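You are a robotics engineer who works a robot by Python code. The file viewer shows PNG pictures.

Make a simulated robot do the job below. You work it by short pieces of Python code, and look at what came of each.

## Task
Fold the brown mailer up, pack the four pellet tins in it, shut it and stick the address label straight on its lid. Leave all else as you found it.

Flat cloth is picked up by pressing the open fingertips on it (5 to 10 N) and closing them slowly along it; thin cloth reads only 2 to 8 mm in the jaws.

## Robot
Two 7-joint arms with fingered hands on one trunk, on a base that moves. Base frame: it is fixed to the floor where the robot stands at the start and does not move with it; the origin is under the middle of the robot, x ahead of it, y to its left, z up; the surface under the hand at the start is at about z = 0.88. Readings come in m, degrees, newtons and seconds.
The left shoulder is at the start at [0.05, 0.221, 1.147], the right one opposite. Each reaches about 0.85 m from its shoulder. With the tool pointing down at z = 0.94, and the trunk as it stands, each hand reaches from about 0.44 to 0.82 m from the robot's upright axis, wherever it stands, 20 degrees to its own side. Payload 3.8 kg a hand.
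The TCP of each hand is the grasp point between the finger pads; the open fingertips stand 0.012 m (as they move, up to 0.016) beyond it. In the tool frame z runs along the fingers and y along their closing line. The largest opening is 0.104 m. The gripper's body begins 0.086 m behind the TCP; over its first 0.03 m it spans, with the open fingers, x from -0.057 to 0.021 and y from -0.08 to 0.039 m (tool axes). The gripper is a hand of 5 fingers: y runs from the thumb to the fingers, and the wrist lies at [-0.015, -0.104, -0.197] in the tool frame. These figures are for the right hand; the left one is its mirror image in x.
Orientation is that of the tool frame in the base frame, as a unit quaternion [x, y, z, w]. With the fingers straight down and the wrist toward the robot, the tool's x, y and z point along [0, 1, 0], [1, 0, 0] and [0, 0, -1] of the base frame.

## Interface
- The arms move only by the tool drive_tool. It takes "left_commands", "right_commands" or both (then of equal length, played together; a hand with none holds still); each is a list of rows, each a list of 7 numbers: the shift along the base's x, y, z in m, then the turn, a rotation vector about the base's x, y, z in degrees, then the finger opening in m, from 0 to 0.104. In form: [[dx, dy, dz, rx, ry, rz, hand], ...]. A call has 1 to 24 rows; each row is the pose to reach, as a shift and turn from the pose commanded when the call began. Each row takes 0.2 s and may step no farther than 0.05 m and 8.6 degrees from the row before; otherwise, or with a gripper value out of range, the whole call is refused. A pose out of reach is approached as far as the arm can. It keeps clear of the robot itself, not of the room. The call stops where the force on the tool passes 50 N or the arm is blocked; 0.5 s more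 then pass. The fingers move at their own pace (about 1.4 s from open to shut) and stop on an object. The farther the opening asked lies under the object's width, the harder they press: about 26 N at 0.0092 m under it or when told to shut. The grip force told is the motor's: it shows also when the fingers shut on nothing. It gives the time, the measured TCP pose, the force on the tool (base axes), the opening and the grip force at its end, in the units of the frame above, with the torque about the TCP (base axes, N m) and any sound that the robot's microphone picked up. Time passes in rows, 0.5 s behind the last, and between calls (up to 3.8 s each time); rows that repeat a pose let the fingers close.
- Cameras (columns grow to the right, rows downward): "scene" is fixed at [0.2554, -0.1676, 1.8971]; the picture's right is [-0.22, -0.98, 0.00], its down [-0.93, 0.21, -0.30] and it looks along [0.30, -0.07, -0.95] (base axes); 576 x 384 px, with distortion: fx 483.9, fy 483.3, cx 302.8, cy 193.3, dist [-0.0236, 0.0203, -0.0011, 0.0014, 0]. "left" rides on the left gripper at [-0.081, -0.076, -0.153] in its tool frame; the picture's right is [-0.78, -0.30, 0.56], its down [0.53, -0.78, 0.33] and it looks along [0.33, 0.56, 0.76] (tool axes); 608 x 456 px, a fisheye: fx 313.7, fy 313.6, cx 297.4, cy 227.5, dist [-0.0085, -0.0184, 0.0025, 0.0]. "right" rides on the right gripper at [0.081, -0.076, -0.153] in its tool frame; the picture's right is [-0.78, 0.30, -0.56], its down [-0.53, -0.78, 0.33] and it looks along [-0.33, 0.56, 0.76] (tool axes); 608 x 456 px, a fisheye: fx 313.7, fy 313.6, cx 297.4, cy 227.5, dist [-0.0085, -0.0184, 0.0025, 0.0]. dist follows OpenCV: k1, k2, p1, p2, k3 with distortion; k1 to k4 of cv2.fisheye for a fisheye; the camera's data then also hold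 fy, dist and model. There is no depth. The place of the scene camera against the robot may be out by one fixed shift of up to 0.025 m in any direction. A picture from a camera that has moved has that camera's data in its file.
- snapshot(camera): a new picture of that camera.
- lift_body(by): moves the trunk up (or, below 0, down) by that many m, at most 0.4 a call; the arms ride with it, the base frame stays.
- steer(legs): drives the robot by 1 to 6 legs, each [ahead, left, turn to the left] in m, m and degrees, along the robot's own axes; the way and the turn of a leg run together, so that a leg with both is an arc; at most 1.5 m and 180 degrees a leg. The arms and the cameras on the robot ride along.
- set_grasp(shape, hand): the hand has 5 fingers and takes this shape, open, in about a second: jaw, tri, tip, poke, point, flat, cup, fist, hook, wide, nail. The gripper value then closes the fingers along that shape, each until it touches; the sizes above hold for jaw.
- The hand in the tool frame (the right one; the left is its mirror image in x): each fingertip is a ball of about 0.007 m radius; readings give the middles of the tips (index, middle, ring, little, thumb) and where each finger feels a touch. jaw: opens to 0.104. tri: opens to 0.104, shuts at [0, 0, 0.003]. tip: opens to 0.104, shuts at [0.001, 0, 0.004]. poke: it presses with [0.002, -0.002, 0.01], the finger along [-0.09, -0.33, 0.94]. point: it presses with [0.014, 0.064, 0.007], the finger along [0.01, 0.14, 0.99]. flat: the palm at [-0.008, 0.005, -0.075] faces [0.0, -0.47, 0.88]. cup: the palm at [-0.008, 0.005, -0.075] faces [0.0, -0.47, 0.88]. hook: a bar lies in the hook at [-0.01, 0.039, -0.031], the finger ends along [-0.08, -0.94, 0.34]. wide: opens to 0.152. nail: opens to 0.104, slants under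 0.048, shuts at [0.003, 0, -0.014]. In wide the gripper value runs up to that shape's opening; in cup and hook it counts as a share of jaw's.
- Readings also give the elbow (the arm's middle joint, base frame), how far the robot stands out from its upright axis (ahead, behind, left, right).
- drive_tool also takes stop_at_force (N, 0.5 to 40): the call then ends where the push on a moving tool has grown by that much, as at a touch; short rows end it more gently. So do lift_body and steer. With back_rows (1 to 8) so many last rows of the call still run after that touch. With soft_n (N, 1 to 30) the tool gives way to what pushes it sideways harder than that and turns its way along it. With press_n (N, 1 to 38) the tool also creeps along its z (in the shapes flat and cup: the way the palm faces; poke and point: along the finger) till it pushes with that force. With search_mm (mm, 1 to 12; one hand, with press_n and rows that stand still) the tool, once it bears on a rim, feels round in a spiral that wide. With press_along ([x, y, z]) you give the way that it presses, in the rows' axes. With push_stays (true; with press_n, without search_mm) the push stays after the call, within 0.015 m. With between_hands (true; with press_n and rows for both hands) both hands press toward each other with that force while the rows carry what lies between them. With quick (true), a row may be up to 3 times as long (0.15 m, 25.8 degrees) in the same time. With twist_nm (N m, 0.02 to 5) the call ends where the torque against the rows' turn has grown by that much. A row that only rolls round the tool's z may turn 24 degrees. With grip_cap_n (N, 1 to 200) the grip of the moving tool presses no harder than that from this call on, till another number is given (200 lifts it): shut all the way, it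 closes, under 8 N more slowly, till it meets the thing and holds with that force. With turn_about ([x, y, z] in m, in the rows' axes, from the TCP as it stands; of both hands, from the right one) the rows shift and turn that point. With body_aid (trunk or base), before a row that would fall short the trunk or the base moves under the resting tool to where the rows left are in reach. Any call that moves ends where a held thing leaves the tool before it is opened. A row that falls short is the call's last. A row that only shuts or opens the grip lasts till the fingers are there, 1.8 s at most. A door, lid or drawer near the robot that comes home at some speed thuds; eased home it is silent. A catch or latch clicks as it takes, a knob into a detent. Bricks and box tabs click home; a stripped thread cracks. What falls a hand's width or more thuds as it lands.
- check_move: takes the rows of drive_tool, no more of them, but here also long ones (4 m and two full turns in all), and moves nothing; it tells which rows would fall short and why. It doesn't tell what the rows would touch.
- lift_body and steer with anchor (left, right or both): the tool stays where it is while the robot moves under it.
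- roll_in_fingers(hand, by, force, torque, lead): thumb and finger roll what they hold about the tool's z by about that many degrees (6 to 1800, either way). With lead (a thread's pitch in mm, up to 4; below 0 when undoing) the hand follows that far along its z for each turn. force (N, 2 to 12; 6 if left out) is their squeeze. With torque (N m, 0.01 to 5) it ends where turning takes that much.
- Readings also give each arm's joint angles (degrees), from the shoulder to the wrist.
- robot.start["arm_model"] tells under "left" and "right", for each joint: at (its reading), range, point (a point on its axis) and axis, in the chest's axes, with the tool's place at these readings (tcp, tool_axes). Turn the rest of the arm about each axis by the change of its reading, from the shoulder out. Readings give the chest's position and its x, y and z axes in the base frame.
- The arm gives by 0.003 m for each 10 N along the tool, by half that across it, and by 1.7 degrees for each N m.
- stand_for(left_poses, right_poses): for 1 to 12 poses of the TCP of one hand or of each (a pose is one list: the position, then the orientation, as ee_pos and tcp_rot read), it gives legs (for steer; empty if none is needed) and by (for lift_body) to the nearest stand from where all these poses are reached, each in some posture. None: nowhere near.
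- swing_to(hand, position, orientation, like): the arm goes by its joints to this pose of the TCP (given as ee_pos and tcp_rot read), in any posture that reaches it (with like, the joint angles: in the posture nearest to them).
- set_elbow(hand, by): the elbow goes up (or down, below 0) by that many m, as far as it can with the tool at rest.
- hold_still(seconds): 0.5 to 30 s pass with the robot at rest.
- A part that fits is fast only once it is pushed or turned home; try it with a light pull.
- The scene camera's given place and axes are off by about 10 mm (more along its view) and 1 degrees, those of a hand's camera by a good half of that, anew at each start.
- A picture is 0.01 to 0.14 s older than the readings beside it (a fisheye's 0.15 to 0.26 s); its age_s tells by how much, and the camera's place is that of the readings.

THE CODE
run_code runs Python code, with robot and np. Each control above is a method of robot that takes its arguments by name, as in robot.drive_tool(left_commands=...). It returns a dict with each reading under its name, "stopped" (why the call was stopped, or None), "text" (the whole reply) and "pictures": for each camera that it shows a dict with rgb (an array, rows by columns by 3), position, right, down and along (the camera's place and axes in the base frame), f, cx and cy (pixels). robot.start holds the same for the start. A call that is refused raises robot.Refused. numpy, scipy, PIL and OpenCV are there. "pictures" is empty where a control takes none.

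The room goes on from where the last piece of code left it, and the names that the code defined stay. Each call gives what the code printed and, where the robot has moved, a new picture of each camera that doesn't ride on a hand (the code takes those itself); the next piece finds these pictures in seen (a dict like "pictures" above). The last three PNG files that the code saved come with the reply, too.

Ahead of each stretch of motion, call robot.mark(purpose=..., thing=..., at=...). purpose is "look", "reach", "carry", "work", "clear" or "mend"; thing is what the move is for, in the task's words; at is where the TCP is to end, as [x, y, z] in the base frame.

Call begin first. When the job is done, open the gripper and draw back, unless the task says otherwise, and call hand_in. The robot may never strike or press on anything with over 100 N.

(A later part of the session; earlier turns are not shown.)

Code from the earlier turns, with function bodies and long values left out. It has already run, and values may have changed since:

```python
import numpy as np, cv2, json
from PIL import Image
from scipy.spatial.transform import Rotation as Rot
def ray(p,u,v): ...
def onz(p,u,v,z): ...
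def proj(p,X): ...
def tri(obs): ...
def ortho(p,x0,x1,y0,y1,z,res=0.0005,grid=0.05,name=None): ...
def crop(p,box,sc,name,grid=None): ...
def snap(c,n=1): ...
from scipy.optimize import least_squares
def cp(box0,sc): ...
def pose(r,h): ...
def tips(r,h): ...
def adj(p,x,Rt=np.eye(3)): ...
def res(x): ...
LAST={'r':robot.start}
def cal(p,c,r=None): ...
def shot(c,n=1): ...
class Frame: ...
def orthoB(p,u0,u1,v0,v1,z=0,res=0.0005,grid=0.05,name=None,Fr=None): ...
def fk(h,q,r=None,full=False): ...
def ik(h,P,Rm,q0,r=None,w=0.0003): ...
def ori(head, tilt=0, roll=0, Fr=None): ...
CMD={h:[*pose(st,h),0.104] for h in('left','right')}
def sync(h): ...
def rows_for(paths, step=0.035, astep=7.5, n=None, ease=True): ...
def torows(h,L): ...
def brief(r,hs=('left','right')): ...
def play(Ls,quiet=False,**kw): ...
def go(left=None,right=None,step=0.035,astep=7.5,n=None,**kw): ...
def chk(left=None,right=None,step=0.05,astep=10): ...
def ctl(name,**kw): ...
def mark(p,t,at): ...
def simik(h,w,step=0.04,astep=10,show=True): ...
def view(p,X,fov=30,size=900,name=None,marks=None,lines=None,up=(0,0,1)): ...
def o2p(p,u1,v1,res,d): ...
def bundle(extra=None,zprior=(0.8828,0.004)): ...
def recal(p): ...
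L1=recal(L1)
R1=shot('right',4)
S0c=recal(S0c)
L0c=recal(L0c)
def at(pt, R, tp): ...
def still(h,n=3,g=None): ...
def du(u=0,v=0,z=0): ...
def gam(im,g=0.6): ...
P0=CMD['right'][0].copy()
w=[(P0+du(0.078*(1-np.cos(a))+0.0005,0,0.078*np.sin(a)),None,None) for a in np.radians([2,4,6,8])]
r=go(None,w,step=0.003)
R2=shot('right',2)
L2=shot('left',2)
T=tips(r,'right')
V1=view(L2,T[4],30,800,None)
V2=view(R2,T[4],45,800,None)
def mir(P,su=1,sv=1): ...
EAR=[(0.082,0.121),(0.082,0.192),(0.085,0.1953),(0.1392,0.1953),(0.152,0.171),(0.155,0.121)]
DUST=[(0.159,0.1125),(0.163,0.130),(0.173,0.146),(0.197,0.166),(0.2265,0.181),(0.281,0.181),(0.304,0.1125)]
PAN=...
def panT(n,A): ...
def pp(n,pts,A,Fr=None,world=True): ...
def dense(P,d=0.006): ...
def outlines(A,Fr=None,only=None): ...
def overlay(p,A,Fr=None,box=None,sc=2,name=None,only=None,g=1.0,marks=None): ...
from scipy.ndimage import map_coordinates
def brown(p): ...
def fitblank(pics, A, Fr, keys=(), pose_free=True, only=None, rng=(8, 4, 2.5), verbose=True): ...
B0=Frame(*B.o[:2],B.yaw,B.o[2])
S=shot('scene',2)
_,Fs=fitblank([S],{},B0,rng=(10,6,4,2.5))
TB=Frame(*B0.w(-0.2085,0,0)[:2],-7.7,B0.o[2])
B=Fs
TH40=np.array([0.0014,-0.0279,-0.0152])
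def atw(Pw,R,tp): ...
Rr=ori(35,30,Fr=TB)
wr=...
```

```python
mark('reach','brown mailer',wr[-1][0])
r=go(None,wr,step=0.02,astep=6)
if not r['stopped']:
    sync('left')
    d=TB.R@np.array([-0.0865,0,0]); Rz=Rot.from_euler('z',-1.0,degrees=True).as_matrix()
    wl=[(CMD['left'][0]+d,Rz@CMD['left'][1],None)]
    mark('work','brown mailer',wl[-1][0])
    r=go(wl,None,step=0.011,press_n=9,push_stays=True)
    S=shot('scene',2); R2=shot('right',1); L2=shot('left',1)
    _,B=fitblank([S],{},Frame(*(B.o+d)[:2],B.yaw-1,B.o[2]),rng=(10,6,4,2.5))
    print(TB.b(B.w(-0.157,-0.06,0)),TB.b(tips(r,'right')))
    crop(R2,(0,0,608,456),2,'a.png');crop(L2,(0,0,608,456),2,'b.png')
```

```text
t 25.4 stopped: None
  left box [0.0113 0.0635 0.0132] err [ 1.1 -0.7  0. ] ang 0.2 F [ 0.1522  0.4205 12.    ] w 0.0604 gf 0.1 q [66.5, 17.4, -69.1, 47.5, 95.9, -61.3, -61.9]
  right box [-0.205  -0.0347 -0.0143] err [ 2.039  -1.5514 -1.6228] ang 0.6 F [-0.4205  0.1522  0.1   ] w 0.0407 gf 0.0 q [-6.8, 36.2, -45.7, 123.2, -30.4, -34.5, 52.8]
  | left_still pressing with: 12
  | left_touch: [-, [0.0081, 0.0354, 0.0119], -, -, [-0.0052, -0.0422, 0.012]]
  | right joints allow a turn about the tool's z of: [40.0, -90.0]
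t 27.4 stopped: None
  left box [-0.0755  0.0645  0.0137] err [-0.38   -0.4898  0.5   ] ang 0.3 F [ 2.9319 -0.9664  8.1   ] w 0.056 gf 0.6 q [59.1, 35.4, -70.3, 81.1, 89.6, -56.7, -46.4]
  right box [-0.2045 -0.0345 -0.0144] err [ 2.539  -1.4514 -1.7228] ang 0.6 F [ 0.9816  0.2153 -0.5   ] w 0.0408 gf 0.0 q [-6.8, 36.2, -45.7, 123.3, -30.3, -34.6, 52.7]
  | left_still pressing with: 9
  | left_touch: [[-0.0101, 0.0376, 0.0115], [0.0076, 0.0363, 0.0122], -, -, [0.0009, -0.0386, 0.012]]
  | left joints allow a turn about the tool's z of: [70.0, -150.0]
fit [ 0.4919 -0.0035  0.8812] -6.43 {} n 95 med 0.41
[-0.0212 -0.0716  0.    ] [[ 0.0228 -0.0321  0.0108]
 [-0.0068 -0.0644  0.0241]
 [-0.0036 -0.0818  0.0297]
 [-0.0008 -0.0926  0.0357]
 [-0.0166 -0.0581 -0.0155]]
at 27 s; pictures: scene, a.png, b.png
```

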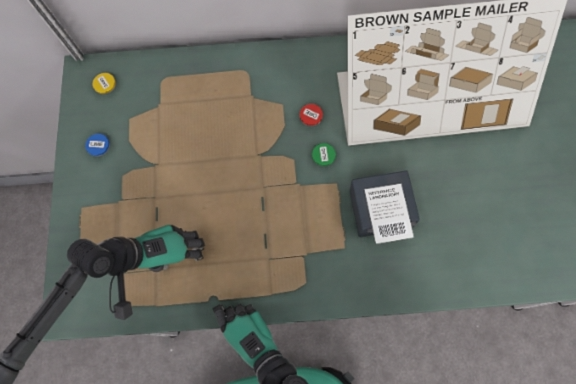

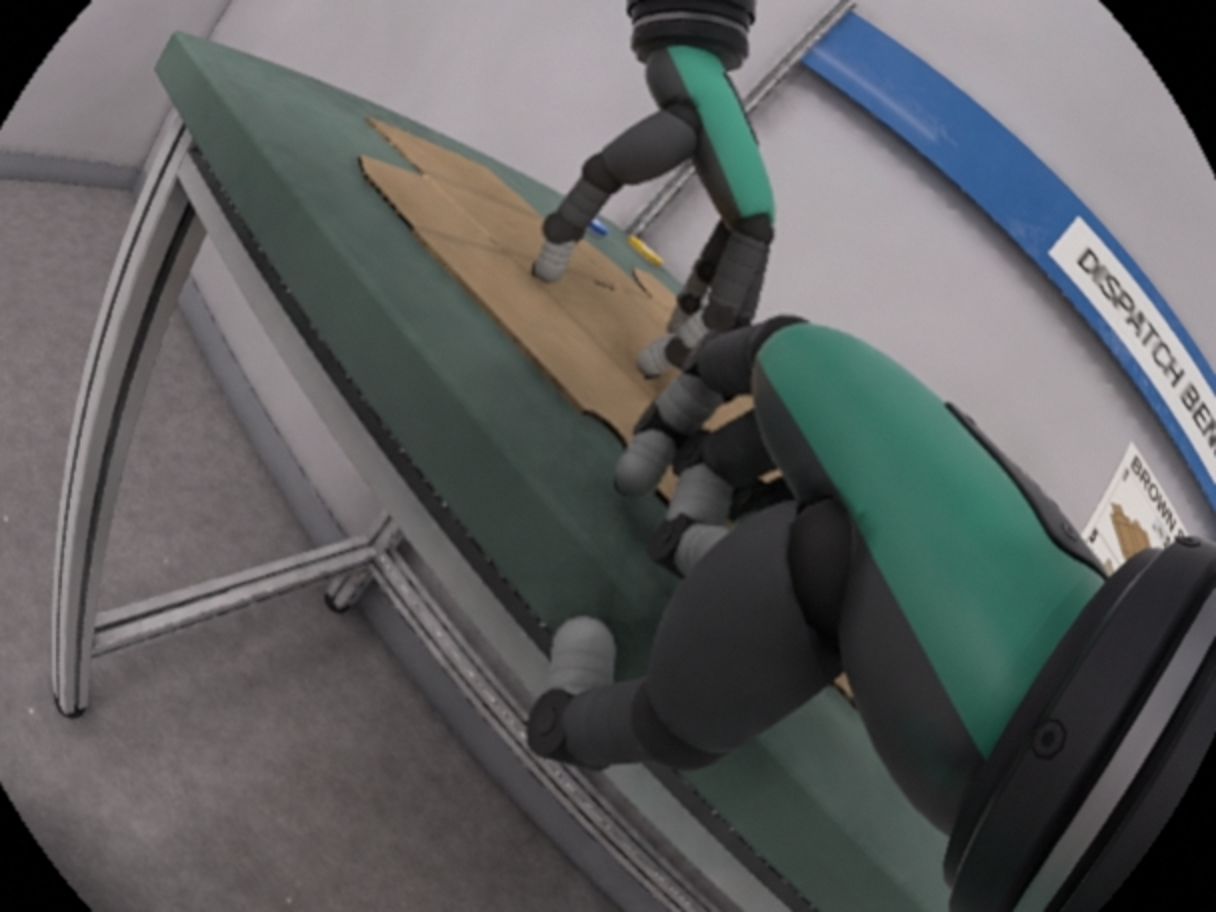

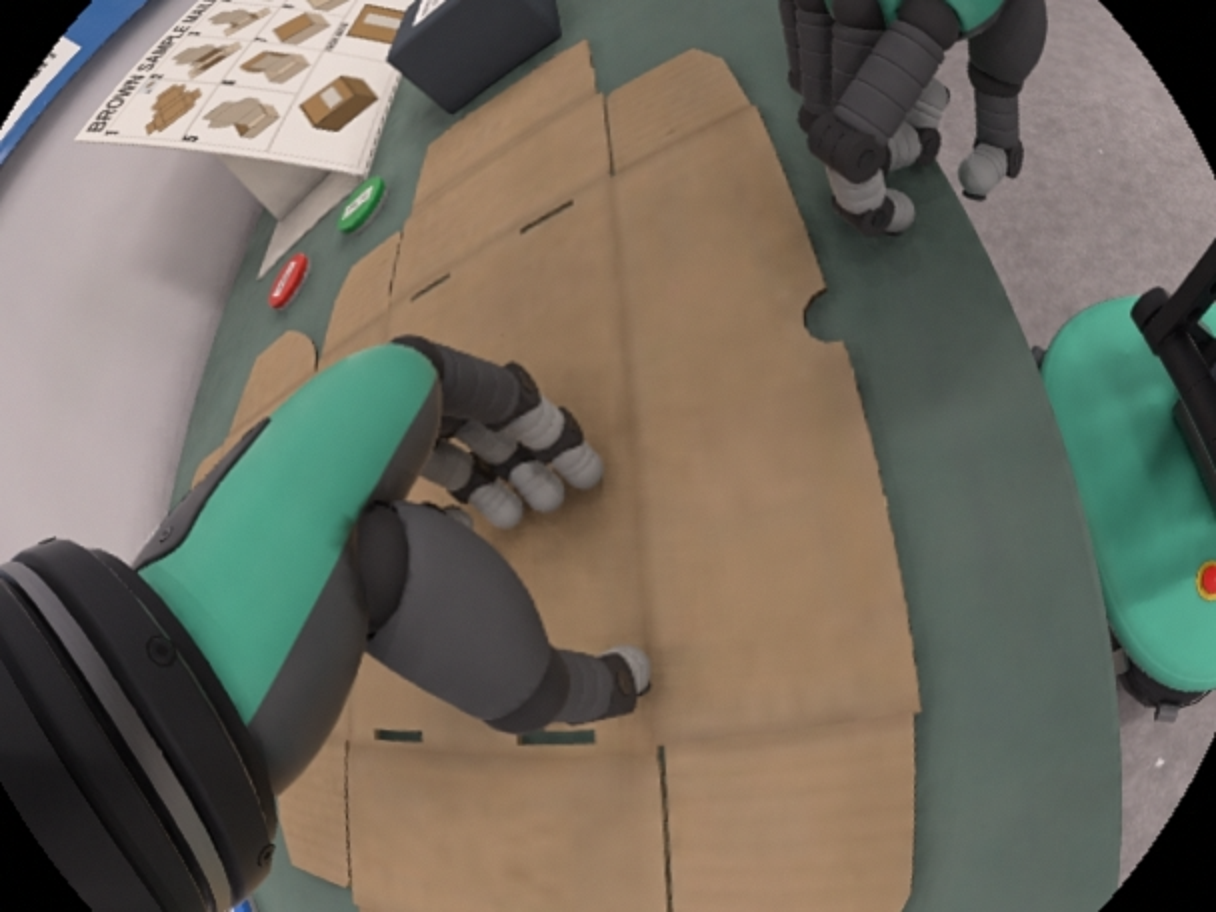

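```python
B=Fs
Rl=ori(-72)
wl=[(CMD['left'][0]+[0.005,0,0.012],None,0.07),(B.w(0.005,0.058,0.026),Rl,0.104),(B.w(0.010,0.058,0.018),Rl,0.104)]
mark('mend','brown mailer',B.w(0.01,0.058,0.012))
r=go(wl,None,step=0.018)
r=go([(CMD['left'][0]-[0,0,0.009],None,None)],step=0.003,stop_at_force=3)
R2=shot('right',2); T=tips(r,'left'); print(r['left_fingertips'])
view(R2,(T[0]+T[4])/2,35,1000,'a.png',marks=T);
```

```text
t 29.1 stopped: None
  left box [0.0086 0.0588 0.0142] err [-1.2575  0.9037 -3.8364] ang 0.5 F [-1.1738  0.5677  2.    ] w 0.1024 gf 0.0 q [65.5, 16.9, -66.8, 48.2, 93.6, -62.4, -60.8]
  right box [-0.2031 -0.0321 -0.0145] err [ 4.139   0.7486 -1.8228] ang 0.6 F [-0.1936 -0.9287 -0.6   ] w 0.0408 gf 0.1 q [-6.8, 36.2, -45.7, 123.3, -30.3, -34.6, 52.7]
  | left_touch: [-, [0.0111, 0.0604, 0.0118], -, -, -]
  | left joints allow a turn about the tool's z of: [10.0, -150.0]
t 30.0 stopped: stopped in row 2 (left hand): the force on the tool changed by as much as was asked; the commanded pose now lies on the row's line, as far along as the tool got
  left box [0.0096 0.0593 0.012 ] err [-0.2575  1.3037  2.9636] ang 0.3 F [0.3393 0.543  0.2   ] w 0.1042 gf 0.1 q [65.3, 17.1, -66.6, 48.4, 93.5, -62.2, -60.9]
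  right box [-0.2028 -0.0323 -0.0147] err [ 4.439   0.5486 -2.0228] ang 0.6 F [ 0.24    0.5314 -0.4   ] w 0.0408 gf 0.2 q [-6.8, 36.2, -45.7, 123.3, -30.3, -34.6, 52.7]
  | left_touch: [-, [0.01, 0.063, 0.0109], -, -, -]
  | left joints allow a turn about the tool's z of: [10.0, -150.0]
  | stopped in row 2 (left hand): the force on the tool changed by as much as was asked; the commanded pose now lies on the row's line, as far along as the tool got
[[-0.0073, 0.0588, 0.0034], [0.0116, 0.0604, 0.0041], [0.0268, 0.0594, -0.0001], [0.0427, 0.0555, -0.0193], [0.0001, -0.0598, 0.002]]
at 30 s; pictures: scene, a.png
```

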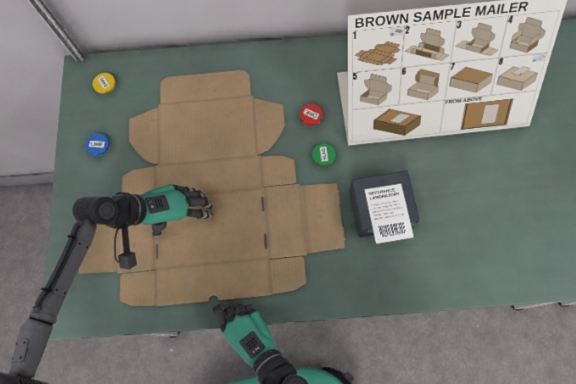

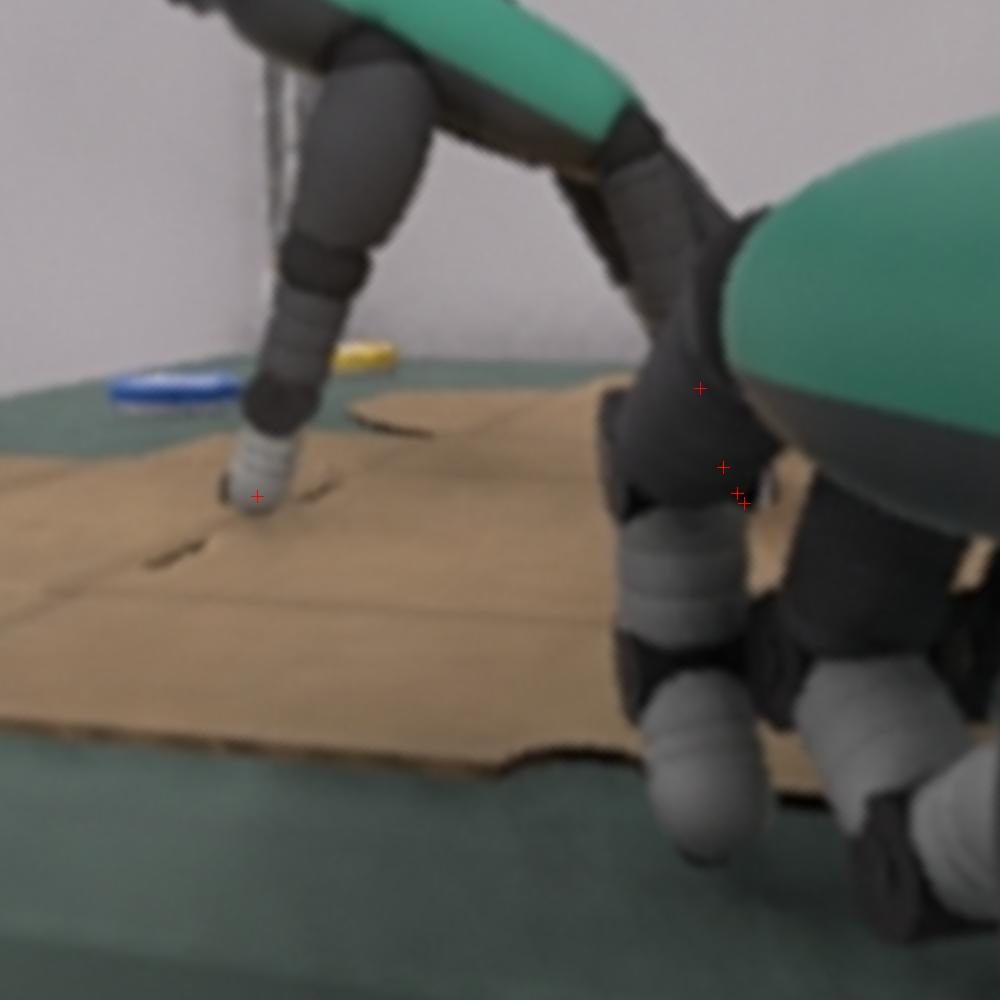

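```python
def hold(h,f=8,n=3): return play(still(h,n),press_n=f,press_along=[0,0,-1],push_stays=True)
d=TB.R@np.array([-0.025,0,0])
mark('work','brown mailer',CMD['left'][0]+d)
L=still('left',3)['left']+rows_for({'left':[(CMD['left'][0]+d,None,None)]},step=0.007)['left']
r=play({'left':L},press_n=7,push_stays=True)
S=shot('scene',1)
_,Fn=fitblank([S],{},B,rng=(14,8,4,2.5)); print(B.b(Fn.o))
```

```text
t 31.9 stopped: None
  left box [-0.0145  0.059   0.0127] err [ 0.7746 -0.8497  0.7   ] ang 0.7 F [ 3.0261 -0.0493  6.9   ] w 0.1042 gf 0.1 q [62.3, 23.0, -66.8, 59.8, 91.7, -60.2, -55.5]
  right box [-0.2032 -0.0323 -0.0146] err [ 4.039   0.5486 -1.9228] ang 0.6 F [ 0.7714  0.2915 -0.7   ] w 0.0408 gf 0.1 q [-6.8, 36.2, -45.7, 123.3, -30.3, -34.6, 52.7]
  | left_still pressing with: 7
  | left_touch: [-, [0.0095, 0.0642, 0.0107], -, -, -]
  | left joints allow a turn about the tool's z of: [30.0, -170.0]
fit [ 0.5697 -0.0095  0.8812] -6.41 {} n 377 med 0.44
[-0.0019  0.0002  0.    ]
at 32 s; pictures: scene
```

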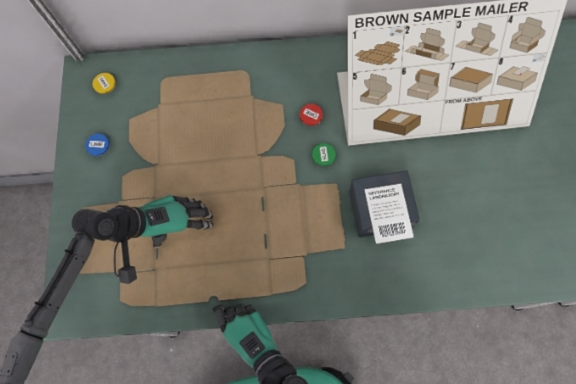

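```python
B=Fn; print(TB.b(B.o))
sync('left'); sync('right')
IX40=np.array([0.0016,0.0268,-0.0143]); MIDL=np.array([0.0113,0.059,0.0042])
Rl=ori(-5,-7,Fr=TB); Rr=ori(3,-10,Fr=TB)
pl=atw(TB.w(0.306,0.232,0.012),Rl,MIDL); pr=atw(TB.w(0.310,-0.226,0.012),Rr,IX40)
wl=[(CMD['left'][0]+[0.0,0.01,0.022],ori(-68),0.104),(pl+[-0.005,-0.02,0.02],ori(-12,-6,Fr=TB),0.104),(pl,Rl,0.104)]
wr=[(CMD['right'][0]+[-0.004,0,0.05],ori(32,24,Fr=TB),0.04),(pr+[-0.03,0.015,0.035],ori(6,-6,Fr=TB),0.04),(pr,Rr,0.04)]
c=chk(wl,wr); simik('right',wr,0.06,15);simik('left',wl,0.06,15)
```

```text
[ 0.2124 -0.0036  0.    ]
every row is in reach
left fingertips at the last pose, as now bent (base frame): [[0.688, 0.195, 0.889], [0.694, 0.211, 0.888], [0.697, 0.227, 0.892], [0.699, 0.243, 0.911], [0.576, 0.227, 0.906]]
right fingertips at the last pose, as now bent (base frame): [[0.636, -0.244, 0.894], [0.61, -0.252, 0.932], [0.607, -0.267, 0.94], [0.607, -0.278, 0.947], [0.582, -0.238, 0.904]]
[-0.2   -0.036  0.035] [  0.  37. -46. 133. -15. -53.  44.] 0.0000 0.0 elb [ 0.032 -0.379  1.016] ws 0.304
[-0.155 -0.071  0.036] [  6.  38. -41. 130.  -1. -58.  42.] 0.0000 0.0 elb [ 0.061 -0.387  1.024] ws 0.320
[-0.11  -0.106  0.036] [ 13.  39. -37. 123.  10. -63.  40.] 0.0000 0.0 elb [ 0.09  -0.39   1.033] ws 0.347
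[-0.065 -0.141  0.037] [ 20.  38. -34. 115.  19. -68.  36.] 0.0000 0.0 elb [ 0.119 -0.387  1.041] ws 0.385
[-0.02  -0.175  0.037] [ 28.  36. -32. 104.  26. -72.  32.] 0.0000 0.0 elb [ 0.151 -0.378  1.051] ws 0.431
[ 0.026 -0.21   0.038] [ 37.  32. -32.  89.  29. -75.  28.] 0.0000 0.0 elb [ 0.187 -0.364  1.067] ws 0.484
[ 0.064 -0.227  0.003] [ 44.  26. -33.  69.  30. -72.  24.] 0.0000 0.0 elb [ 0.22  -0.335  1.079] ws 0.544
[-0.006  0.088  0.036] [ 63.  29. -67.  68.  87. -58. -40.] 0.0000 0.0 elb [0.262 0.34  1.143] ws 0.548
[0.006 0.123 0.038] [ 64.  32. -68.  70.  80. -55. -25.] 0.0000 0.0 elb [0.257 0.355 1.149] ws 0.544
[0.019 0.157 0.04 ] [ 65.  34. -68.  70.  73. -54. -10.] 0.0000 0.0 elb [0.254 0.364 1.154] ws 0.543
[0.031 0.192 0.042] [ 66.  35. -69.  68.  67. -55.   4.] 0.0000 0.0 elb [0.255 0.367 1.159] ws 0.547
[0.04  0.229 0.023] [ 66.  34. -70.  63.  61. -55.  16.] 0.0000 0.0 elb [0.256 0.363 1.157] ws 0.560
at 32 s; pictures: scene
```

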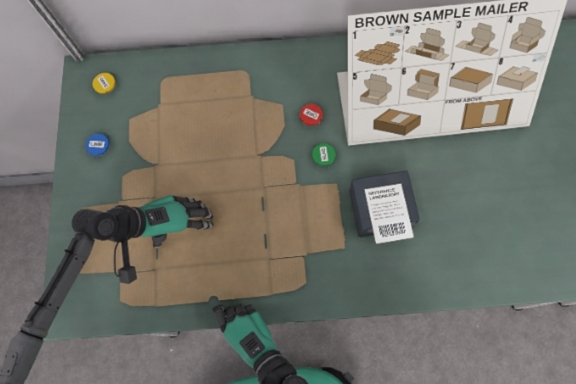

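```python
mark('mend','brown mailer',pr)
r=go(wl,wr,step=0.03,astep=7)
print(TB.b(tips(r,'left')),TB.b(tips(r,'right')))
R2=shot('right',1); L2=shot('left',1)
Image.fromarray(np.hstack([overlay(L2,{},sc=1),overlay(R2,{},sc=1)])).resize((1824,684)).save('a.png')
```

```text
t 35.4 stopped: None
  left box [0.0382 0.2296 0.0185] err [-1.6076  1.1944 -4.8954] ang 1.0 F [-0.5304  0.2423 -0.2   ] w 0.1036 gf 0.0 q [65.9, 34.2, -70.5, 61.8, 62.6, -54.5, 14.4]
  right box [ 0.0624 -0.2281  0.0019] err [-1.5083 -0.9326 -0.7074] ang 0.2 F [-0.067   0.5962 -0.3   ] w 0.0408 gf 0.0 q [44.4, 26.4, -33.9, 69.3, 30.1, -71.7, 23.7]
  | left joints allow a turn about the tool's z of: [40.0, -80.0]
  | right joints allow a turn about the tool's z of: [70.0, -60.0]
[[0.3023 0.2138 0.0075]
 [0.3037 0.2325 0.0074]
 [0.3066 0.2477 0.0105]
 [0.3079 0.2628 0.0295]
 [0.1857 0.233  0.0241]] [[ 0.3081 -0.2276  0.011 ]
 [ 0.2846 -0.2389  0.0486]
 [ 0.2835 -0.2552  0.0575]
 [ 0.2851 -0.2656  0.0645]
 [ 0.2545 -0.2315  0.0216]]
at 35 s; pictures: scene, a.png
```

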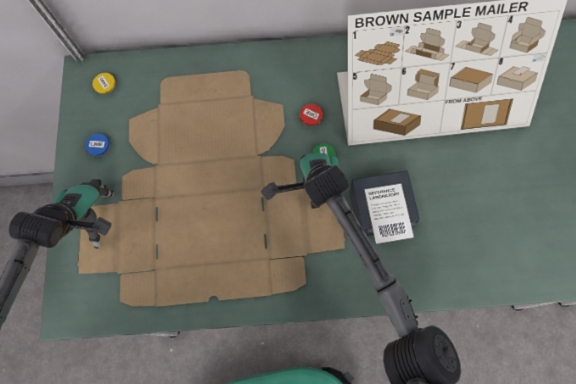

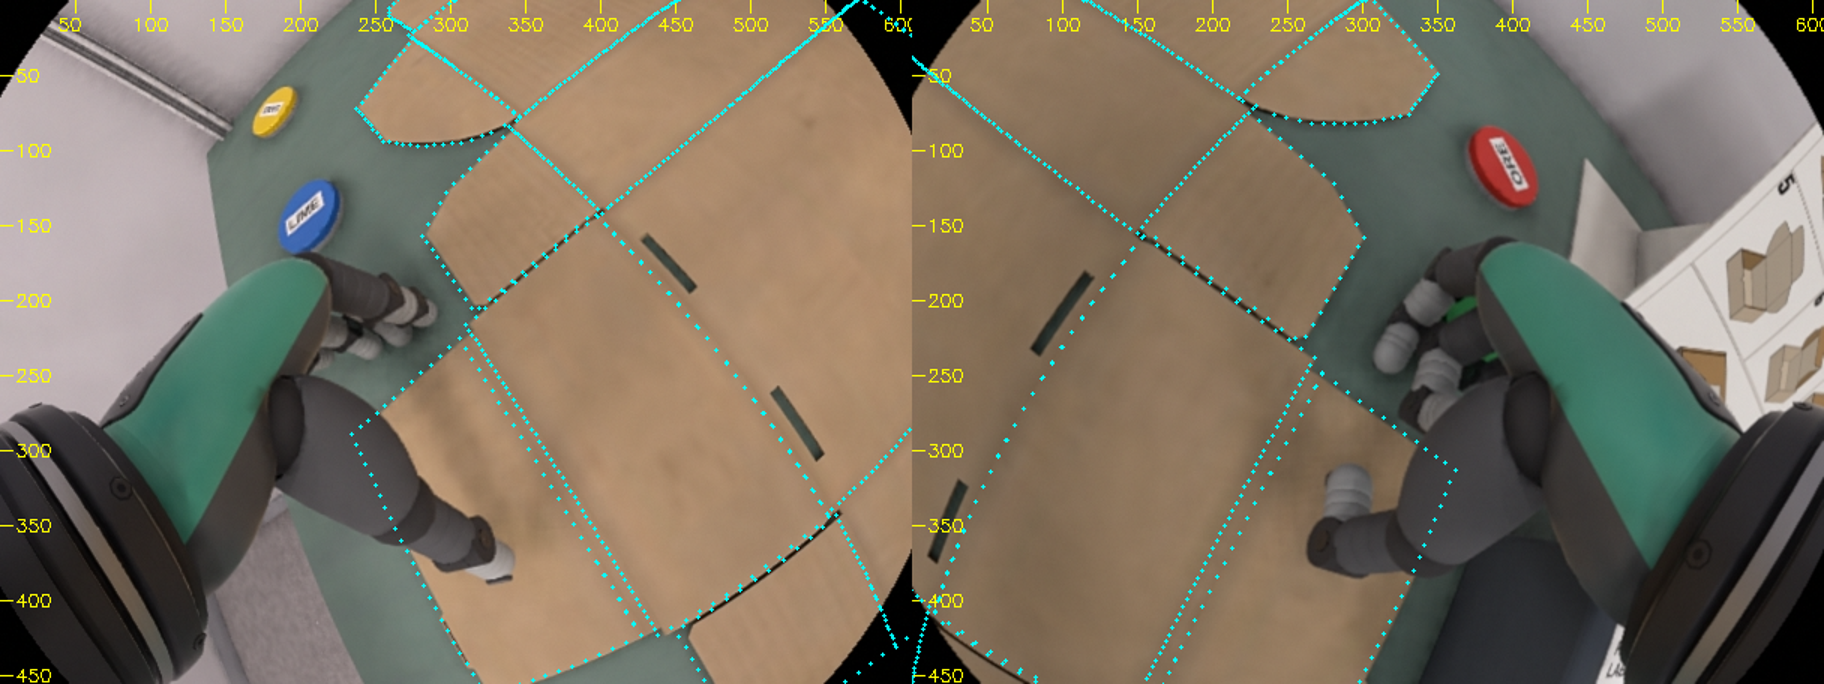

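```python
sync('left'); sync('right')
tl=TB.b(tips(r,'left')); tr=TB.b(tips(r,'right'))
dl=TB.R@np.array([0.2104-tl[0,0],0,-0.001]); dr=TB.R@np.array([0.2104-tr[0,0],0,-0.004])
wl=[(CMD['left'][0]+TB.R@np.array([-0.004,0,-0.001]),None,None),(CMD['left'][0]+dl,None,None)]
wr=[(CMD['right'][0]+TB.R@np.array([-0.004,0,-0.004]),None,None),(CMD['right'][0]+dr,None,None)]
A1=rows_for({'left':wl[:1],'right':wr[:1]},n=3); sv={h:list(CMD[h]) for h in CMD}
for h in CMD: CMD[h]=list(A1[h][-1])
A2=rows_for({'left':wl[1:],'right':wr[1:]},step=0.008)
for h in CMD: CMD[h]=sv[h]
mark('work','brown mailer',wr[-1][0])
r=play({h:A1[h]+A2[h] for h in CMD},press_n=2.5,press_along=[0,0,-1])
print(TB.b(tips(r,'left')),TB.b(tips(r,'right')))
S=shot('scene',2)
_,Fn=fitblank([S],{},Frame(*TB.w(0.13,-0.004,0)[:2],-7.7,B.o[2]),rng=(14,8,4,2.5)); print(TB.b(Fn.o))
```

```text
t 38.9 stopped: None
  left box [-0.0532  0.2315  0.0173] err [ 0.4701 -0.2132 -0.2   ] ang 0.4 F [ 0.7291 -0.22    2.7   ] w 0.1013 gf 0.1 q [58.1, 52.1, -69.9, 91.5, 55.9, -55.9, 28.6]
  right box [-0.034  -0.2265 -0.0028] err [ 1.1946 -0.7871 -0.7   ] ang 0.2 F [ 1.0284 -1.092   2.3   ] w 0.0409 gf 0.0 q [27.0, 36.7, -30.8, 97.6, 28.5, -77.6, 34.6]
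  | left_touch: [-, [0.0109, 0.061, 0.0114], -, -, -]
  | right_touch: [[0.0041, 0.0309, -0.008], -, -, -, -]
  | left joints allow a turn about the tool's z of: [90.0, -130.0]
  | right joints allow a turn about the tool's z of: [70.0, -110.0]
[[0.2103 0.2148 0.0069]
 [0.2141 0.2312 0.0055]
 [0.2154 0.2473 0.0097]
 [0.2166 0.2624 0.0288]
 [0.0943 0.2331 0.0225]] [[ 0.2117 -0.2283  0.0064]
 [ 0.188  -0.2395  0.0439]
 [ 0.1868 -0.2558  0.0528]
 [ 0.1884 -0.2662  0.0598]
 [ 0.1581 -0.232   0.0169]]
fit [0.4942 0.0035 0.8812] -8.12 {} n 267 med 0.42
[ 0.1358 -0.0009  0.    ]
at 39 s; pictures: scene
```

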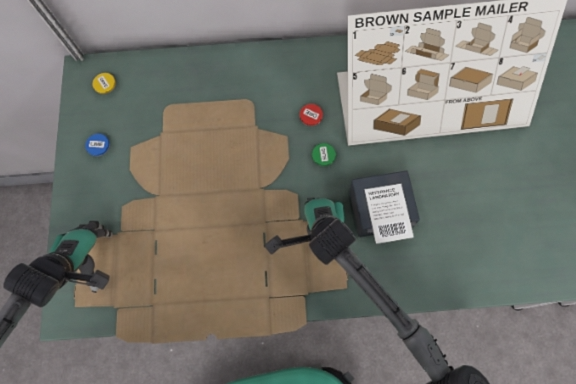

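```python
d=TB.R@np.array([-0.009,0,0])
mark('work','brown mailer',CMD['right'][0]+d)
r=go([(CMD['left'][0]+d,None,None)],[(CMD['right'][0]+d,None,None)],n=2,press_n=2.5,press_along=[0,0,-1])
S=shot('scene',2)
_,B=fitblank([S],{},Frame(*(Fn.o+d)[:2],Fn.yaw,B.o[2]),rng=(8,4,2.5)); print(TB.b(B.o))
R2=shot('right',1); L2=shot('left',1); fitblank([R2],{},B); fitblank([L2],{},B)
Rl=ori(-80); Rr=ori(35,30)
wl=[(CMD['left'][0]+du(0.004,-0.005,0.02),ori(-10,-5),0.10),(B.w(0.025,0.07,0.036),ori(-75),0.07),(B.w(0.025,0.06,0.022),Rl,0.07)]
wr=[(CMD['right'][0]+du(0.002,0.003,0.022),ori(5,-6),0.04),(atw(B.w(-0.172,-0.085,0.028),ori(30,24),TH40),ori(30,24),0.04),(atw(B.w(-0.174,-0.075,-0.013),Rr,TH40),Rr,0.04)]
c=chk(wl,wr); simik('right',wr,0.06,15);
```

```text
t 39.8 stopped: None
  left box [-0.0635  0.2317  0.0181] err [-1.2812  0.1941  0.8   ] ang 0.1 F [ 0.6074 -0.0324  3.1   ] w 0.1004 gf 0.1 q [57.4, 53.5, -69.8, 93.7, 55.6, -55.9, 29.6]
  right box [-0.0425 -0.2264 -0.003 ] err [ 0.5188 -0.1059 -0.2   ] ang 0.1 F [ 0.9502 -0.3964  2.7   ] w 0.0408 gf 0.0 q [25.7, 37.5, -30.6, 99.7, 28.4, -77.9, 35.4]
  | left_touch: [[-0.0055, 0.0562, 0.0083], [0.0114, 0.0598, 0.0109], -, -, -]
  | right_touch: [[0.0032, 0.0306, -0.0085], -, -, -, -]
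  | left joints allow a turn about the tool's z of: [90.0, -140.0]
  | right joints allow a turn about the tool's z of: [70.0, -120.0]
fit [0.4843 0.0047 0.8812] -7.79 {} n 260 med 0.43
[ 0.1259 -0.001   0.    ]
fit [0.4849 0.0029 0.8812] -7.90 {} n 63 med 0.25
fit [0.4847 0.0036 0.8812] -7.52 {} n 55 med 0.24
every row is in reach
left fingertips at the last pose, as now bent (base frame): [[0.514, 0.003, 0.899], [0.531, 0.003, 0.898], [0.547, 0.002, 0.902], [0.562, 0.007, 0.921], [0.515, 0.121, 0.901]]
right fingertips at the last pose, as now bent (base frame): [[0.343, -0.023, 0.894], [0.31, -0.052, 0.907], [0.311, -0.069, 0.912], [0.312, -0.081, 0.918], [0.301, -0.045, 0.867]]
[ 0.028 -0.208  0.02 ] [ 20.  41. -30. 111.  25. -74.  38.] 0.0000 0.0 elb [ 0.116 -0.401  1.052] ws 0.400
[-0.012 -0.176  0.021] [ 12.  43. -31. 121.  18. -69.  41.] 0.0000 0.0 elb [ 0.084 -0.409  1.047] ws 0.356
[-0.053 -0.143  0.022] [  4.  44. -34. 129.   8. -63.  44.] 0.0000 0.0 elb [ 0.055 -0.412  1.042] ws 0.321
[-0.094 -0.111  0.024] [ -3.  43. -38. 134.  -5. -58.  46.] 0.0000 0.0 elb [ 0.026 -0.409  1.038] ws 0.297
[-0.134 -0.078  0.025] [ -9.  42. -42. 137. -20. -51.  48.] 0.0000 0.0 elb [-0.003 -0.401  1.032] ws 0.285
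[-0.147 -0.058 -0.012] [-16.  39. -42. 128. -35. -33.  54.] 0.0000 0.0 elb [-0.032 -0.39   1.029] ws 0.325
at 40 s; pictures: scene
```

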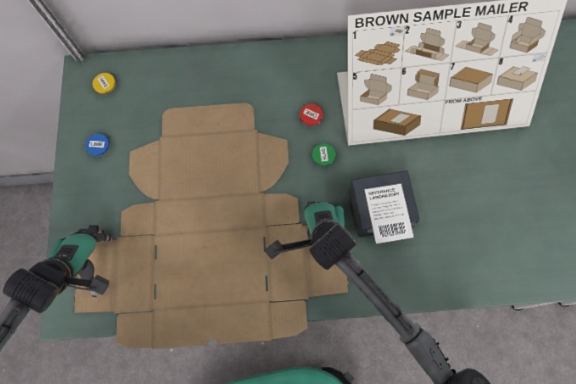

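```python
def rows_seg(paths,step=0.035,astep=7.5):
    K=max(len(w) for w in paths.values()); cur={h:tuple(CMD[h]) for h in paths}; out={h:[] for h in paths}
    st_=step if hasattr(step,'__len__') else [step]*K
    for k in range(K):
        nx={h:(tuple(cur[h][i] if w[k][i] is None else w[k][i] for i in range(3)) if k<len(w) else cur[h]) for h,w in paths.items()}
        n=max(int(np.ceil(max(np.linalg.norm(nx[h][0]-cur[h][0])/st_[k],np.degrees(Rot.from_matrix(nx[h][1]@cur[h][1].T).magnitude())/astep,1e-3)-1e-6)) for h in paths)
        for h in paths:
            dv=Rot.from_matrix(nx[h][1]@cur[h][1].T).as_rotvec()
            for i in range(1,n+1):
                t=i/n; out[h].append((cur[h][0]+(nx[h][0]-cur[h][0])*t,Rot.from_rotvec(dv*t).as_matrix()@cur[h][1],cur[h][2]+(nx[h][2]-cur[h][2])*t))
        cur=nx
    return out
def gs(left=None,right=None,step=0.035,astep=7.5,**kw):
    return play(rows_seg({h:w for h,w in(('left',left),('right',right)) if w},step,astep),**kw)
wr[-1]=(atw(B.w(-0.175,-0.075,-0.010),Rr,TH40),Rr,0.04)
mark('reach','brown mailer',wr[-1][0])
r=gs(wl,wr,step=[0.02,0.035,0.014],astep=8)
print(B.b(tips(r,'left')),B.b(tips(r,'right')))
R2=shot('right',1); L2=shot('left',1)
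Image.fromarray(np.hstack([overlay(L2,{},sc=1),overlay(R2,{},sc=1)])).resize((1824,684)).save('a.png')
```

```text
t 43.7 stopped: None
  left box [0.0253 0.0587 0.0203] err [ 0.1284 -1.3225 -1.7364] ang 0.5 F [-0.5047  0.7384  0.    ] w 0.0699 gf 0.0 q [61.4, 30.5, -69.0, 72.8, 94.0, -63.7, -57.5]
  right box [-0.1497 -0.0568 -0.0088] err [-1.3132  1.3586  0.3772] ang 0.4 F [ 0.1169  0.6216 -0.2   ] w 0.041 gf 0.0 q [-14.8, 40.2, -43.5, 129.3, -34.3, -34.1, 54.9]
  | left joints allow a turn about the tool's z of: [50.0, -210.0]
  | right joints allow a turn about the tool's z of: [40.0, -90.0]
[[0.0269 0.0164 0.0158]
 [0.0435 0.0188 0.0162]
 [0.0599 0.0218 0.0205]
 [0.073  0.0256 0.0314]
 [0.018  0.1004 0.0181]] [[-0.1372 -0.0467  0.0163]
 [-0.1663 -0.0793  0.0299]
 [-0.1628 -0.0967  0.0354]
 [-0.1598 -0.1074  0.0415]
 [-0.1761 -0.0751 -0.0098]]
at 44 s; pictures: scene, a.png
```

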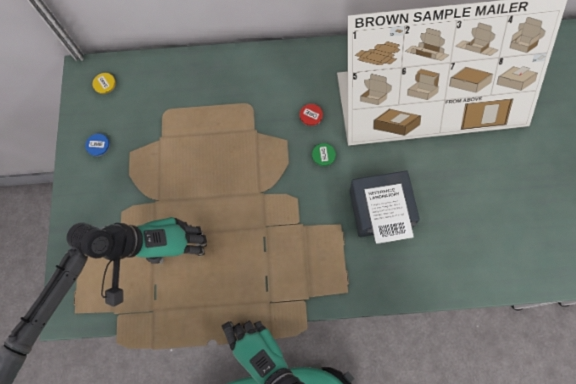

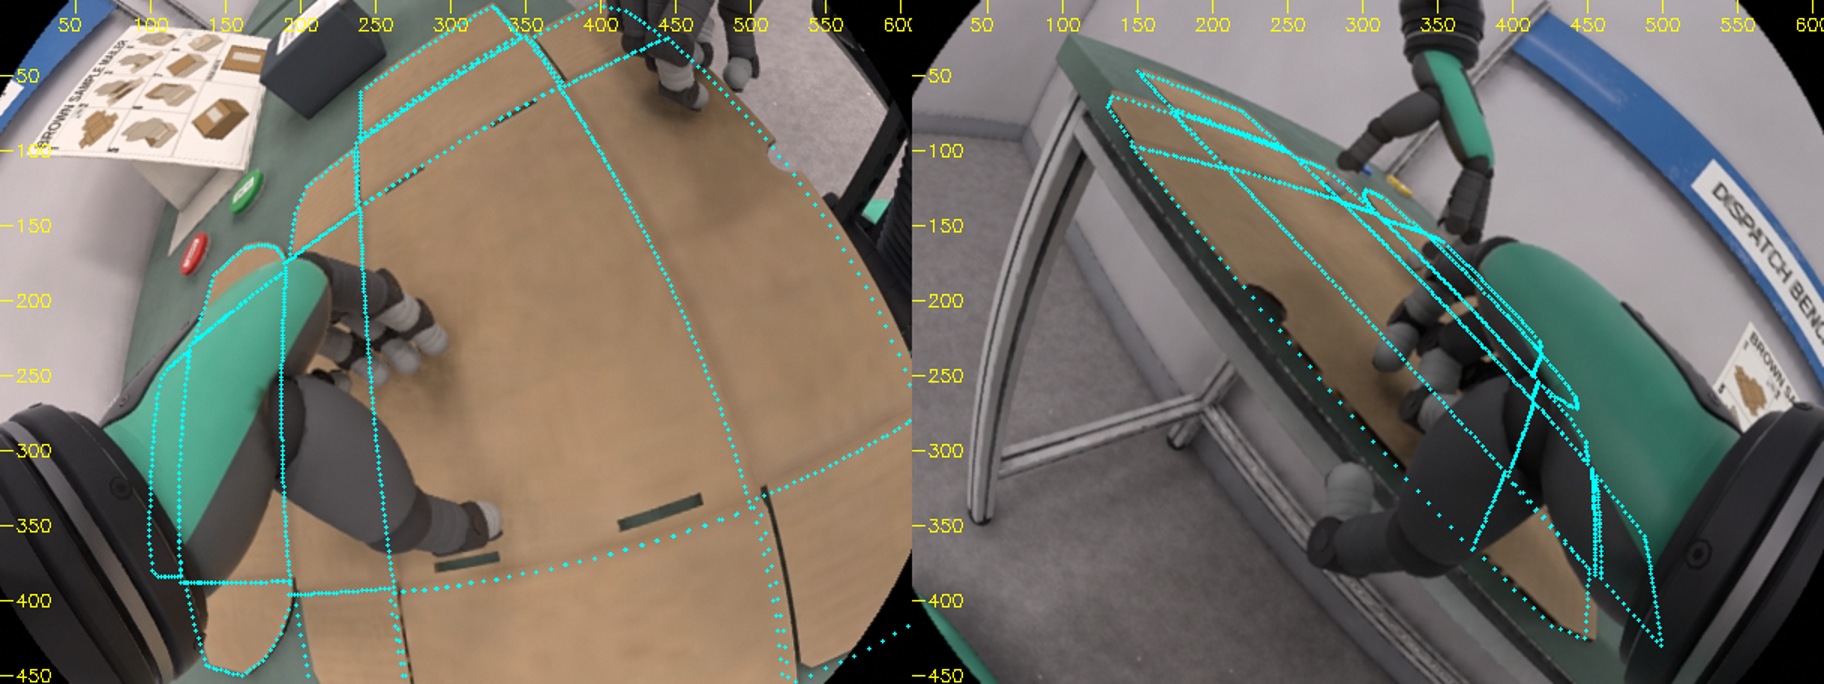

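```python
mark('work','brown mailer',B.w(0.025,0.06,0.012))
sync('left')
r=play(rows_for({'left':[(CMD['left'][0]-[0,0,0.008],None,None)]},n=3),press_n=10,push_stays=True,quiet=True)
if abs(r['left_wrist_force'][2])<6: r=hold('left',10)
print(r['left_wrist_force'])
def front_pt(phi,rad,off,v):
    a=np.radians(phi); return B.w(-0.079-rad*np.cos(a)-off*np.sin(a),v,rad*np.sin(a)-off*np.cos(a))
wr=[(atw(B.w(-0.147,-0.075,-0.011),Rr,TH40),Rr,0.04)]
for ph in range(5,116,10):
    t=ph/115; R=ori(35-15*t,30-20*t); wr.append((atw(front_pt(ph,0.068-0.003*t,0.009,-0.075),R,TH40),R,0.04))
wr+= [wr[-1]]*3
mark('work','brown mailer',wr[-1][0])
r=gs(None,wr,step=0.015)
S=shot('scene',1); L2=shot('left',1)
A={'front':115}
overlay(L2,A,sc=2,name='a.png');overlay(S,A,box=(60,80,380,384),sc=3,name='b.png');
```

```text
[-1.9, 0.5, 15.9]
t 48.7 stopped: None
  left box [0.0264 0.0595 0.014 ] err [2.2 1.9 0.8] ang 0.3 F [1.3329 0.586  6.8   ] w 0.0716 gf 0.0 q [60.6, 29.9, -68.4, 71.6, 93.9, -63.2, -58.6]
  right box [-0.0348 -0.0651  0.0502] err [-3.7073  1.4574 -2.4256] ang 0.4 F [-2.8953 -1.708  -2.1   ] w 0.0413 gf 0.1 q [17.0, 28.0, -41.1, 122.8, 3.9, -75.1, 38.7]
  | left_mean force: [2.29, 1.36, 6.64]
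  | left_still pressing with: 10
  | left_touch: [[-0.011, 0.0483, 0.0113], [0.0077, 0.0417, 0.0123], -, -, [-0.0038, -0.049, 0.0103]]
  | right_mean force: [-3.4, -1.96, -2.19]
  | right_touch: [-, -, -, -, [0.0037, -0.0223, -0.0158]]
  | right joints allow a turn about the tool's z of: [80.0, -230.0]
at 49 s; pictures: scene, a.png, b.png
```

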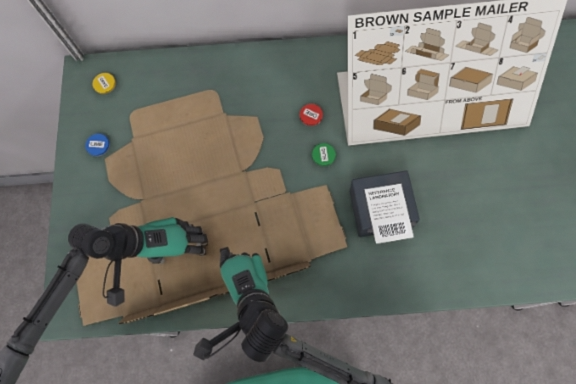

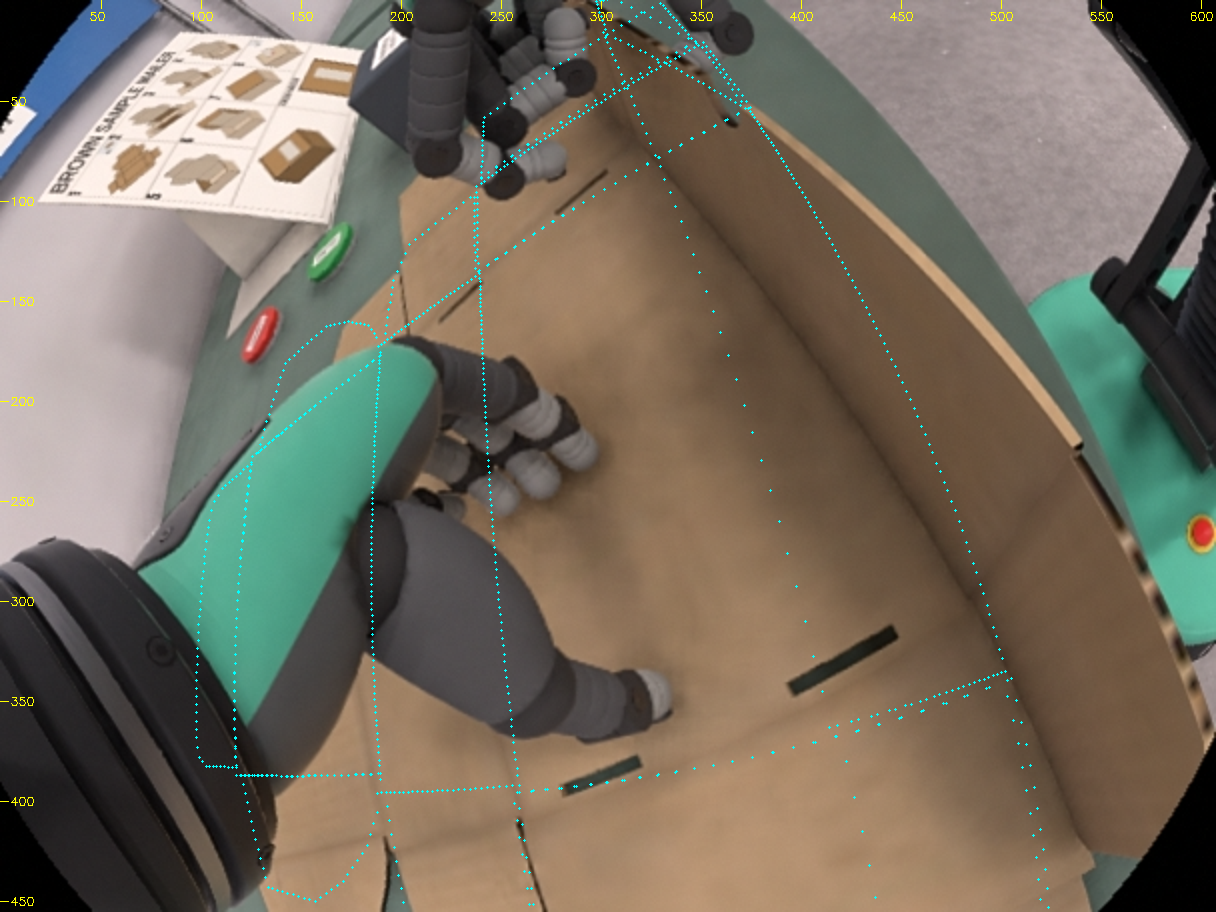

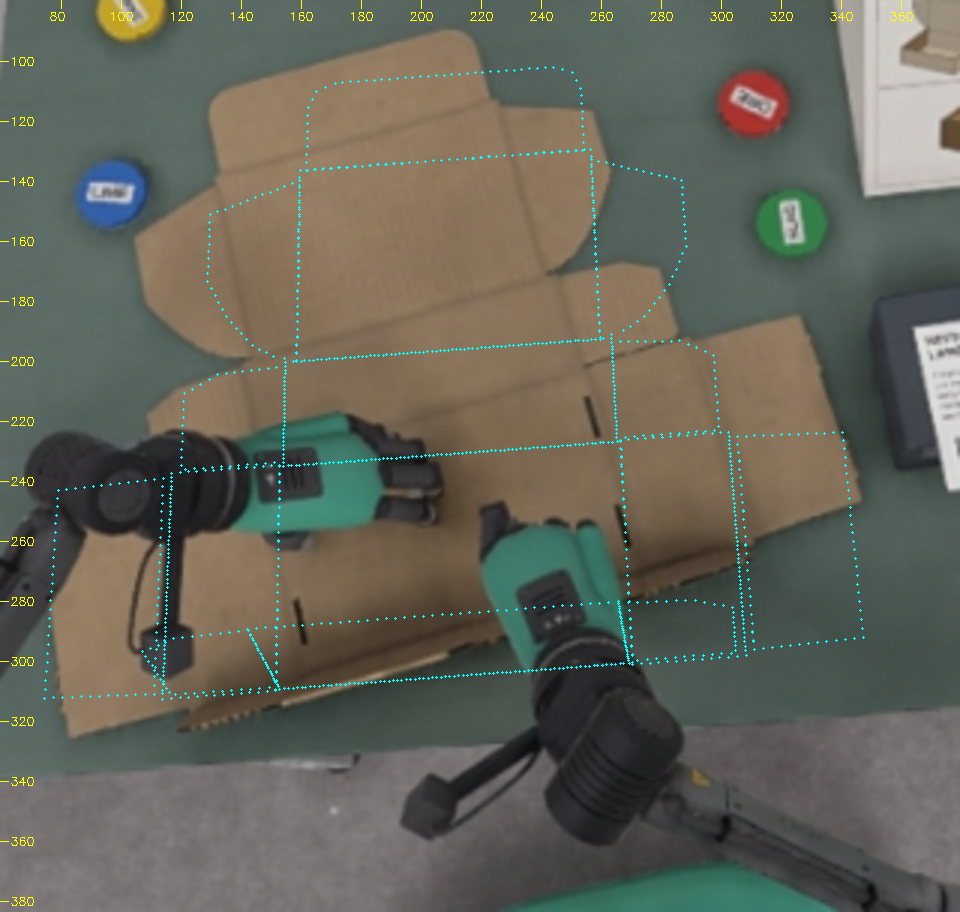

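```python
S=shot('scene',3); L2=shot('left',2); R2=shot('right',2)
c0=B.w(0.03,0.07,0); Rz=Rot.from_euler('z',11,degrees=True).as_matrix(); o=c0+Rz@(B.o-c0)+du(0.005)
flat=['lid','tuck','dustL','dustR','earBR','earBL','inR','inL','sideR','sideL']
A,Fn=fitblank([S],{'front':85},Frame(o[0],o[1],B.yaw+11,B.o[2]),only=flat,rng=(14,10,6,3))
overlay(S,A,Fn,box=(60,80,380,384),sc=3,name='b.png');overlay(L2,A,Fn,sc=2,name='a.png');overlay(R2,A,Fn,sc=2,name='c.png');
print(Fn.b(tips(LAST['r'],'right')),Fn.b(tips(LAST['r'],'left')))
```

```text
fit [0.5165 0.0004 0.8812] 4.85 {} n 268 med 0.42
[[-0.0567 -0.0446  0.0683]
 [-0.0904 -0.0592  0.0956]
 [-0.093  -0.0759  0.1033]
 [-0.093  -0.0865  0.1103]
 [-0.1105 -0.0479  0.0599]] [[-0.0018  0.0156  0.0097]
 [ 0.0165  0.0161  0.0109]
 [ 0.0328  0.0158  0.0147]
 [ 0.0476  0.0152  0.0258]
 [ 0.0086  0.1026  0.0109]]
at 49 s; pictures: b.png, a.png, c.png
```

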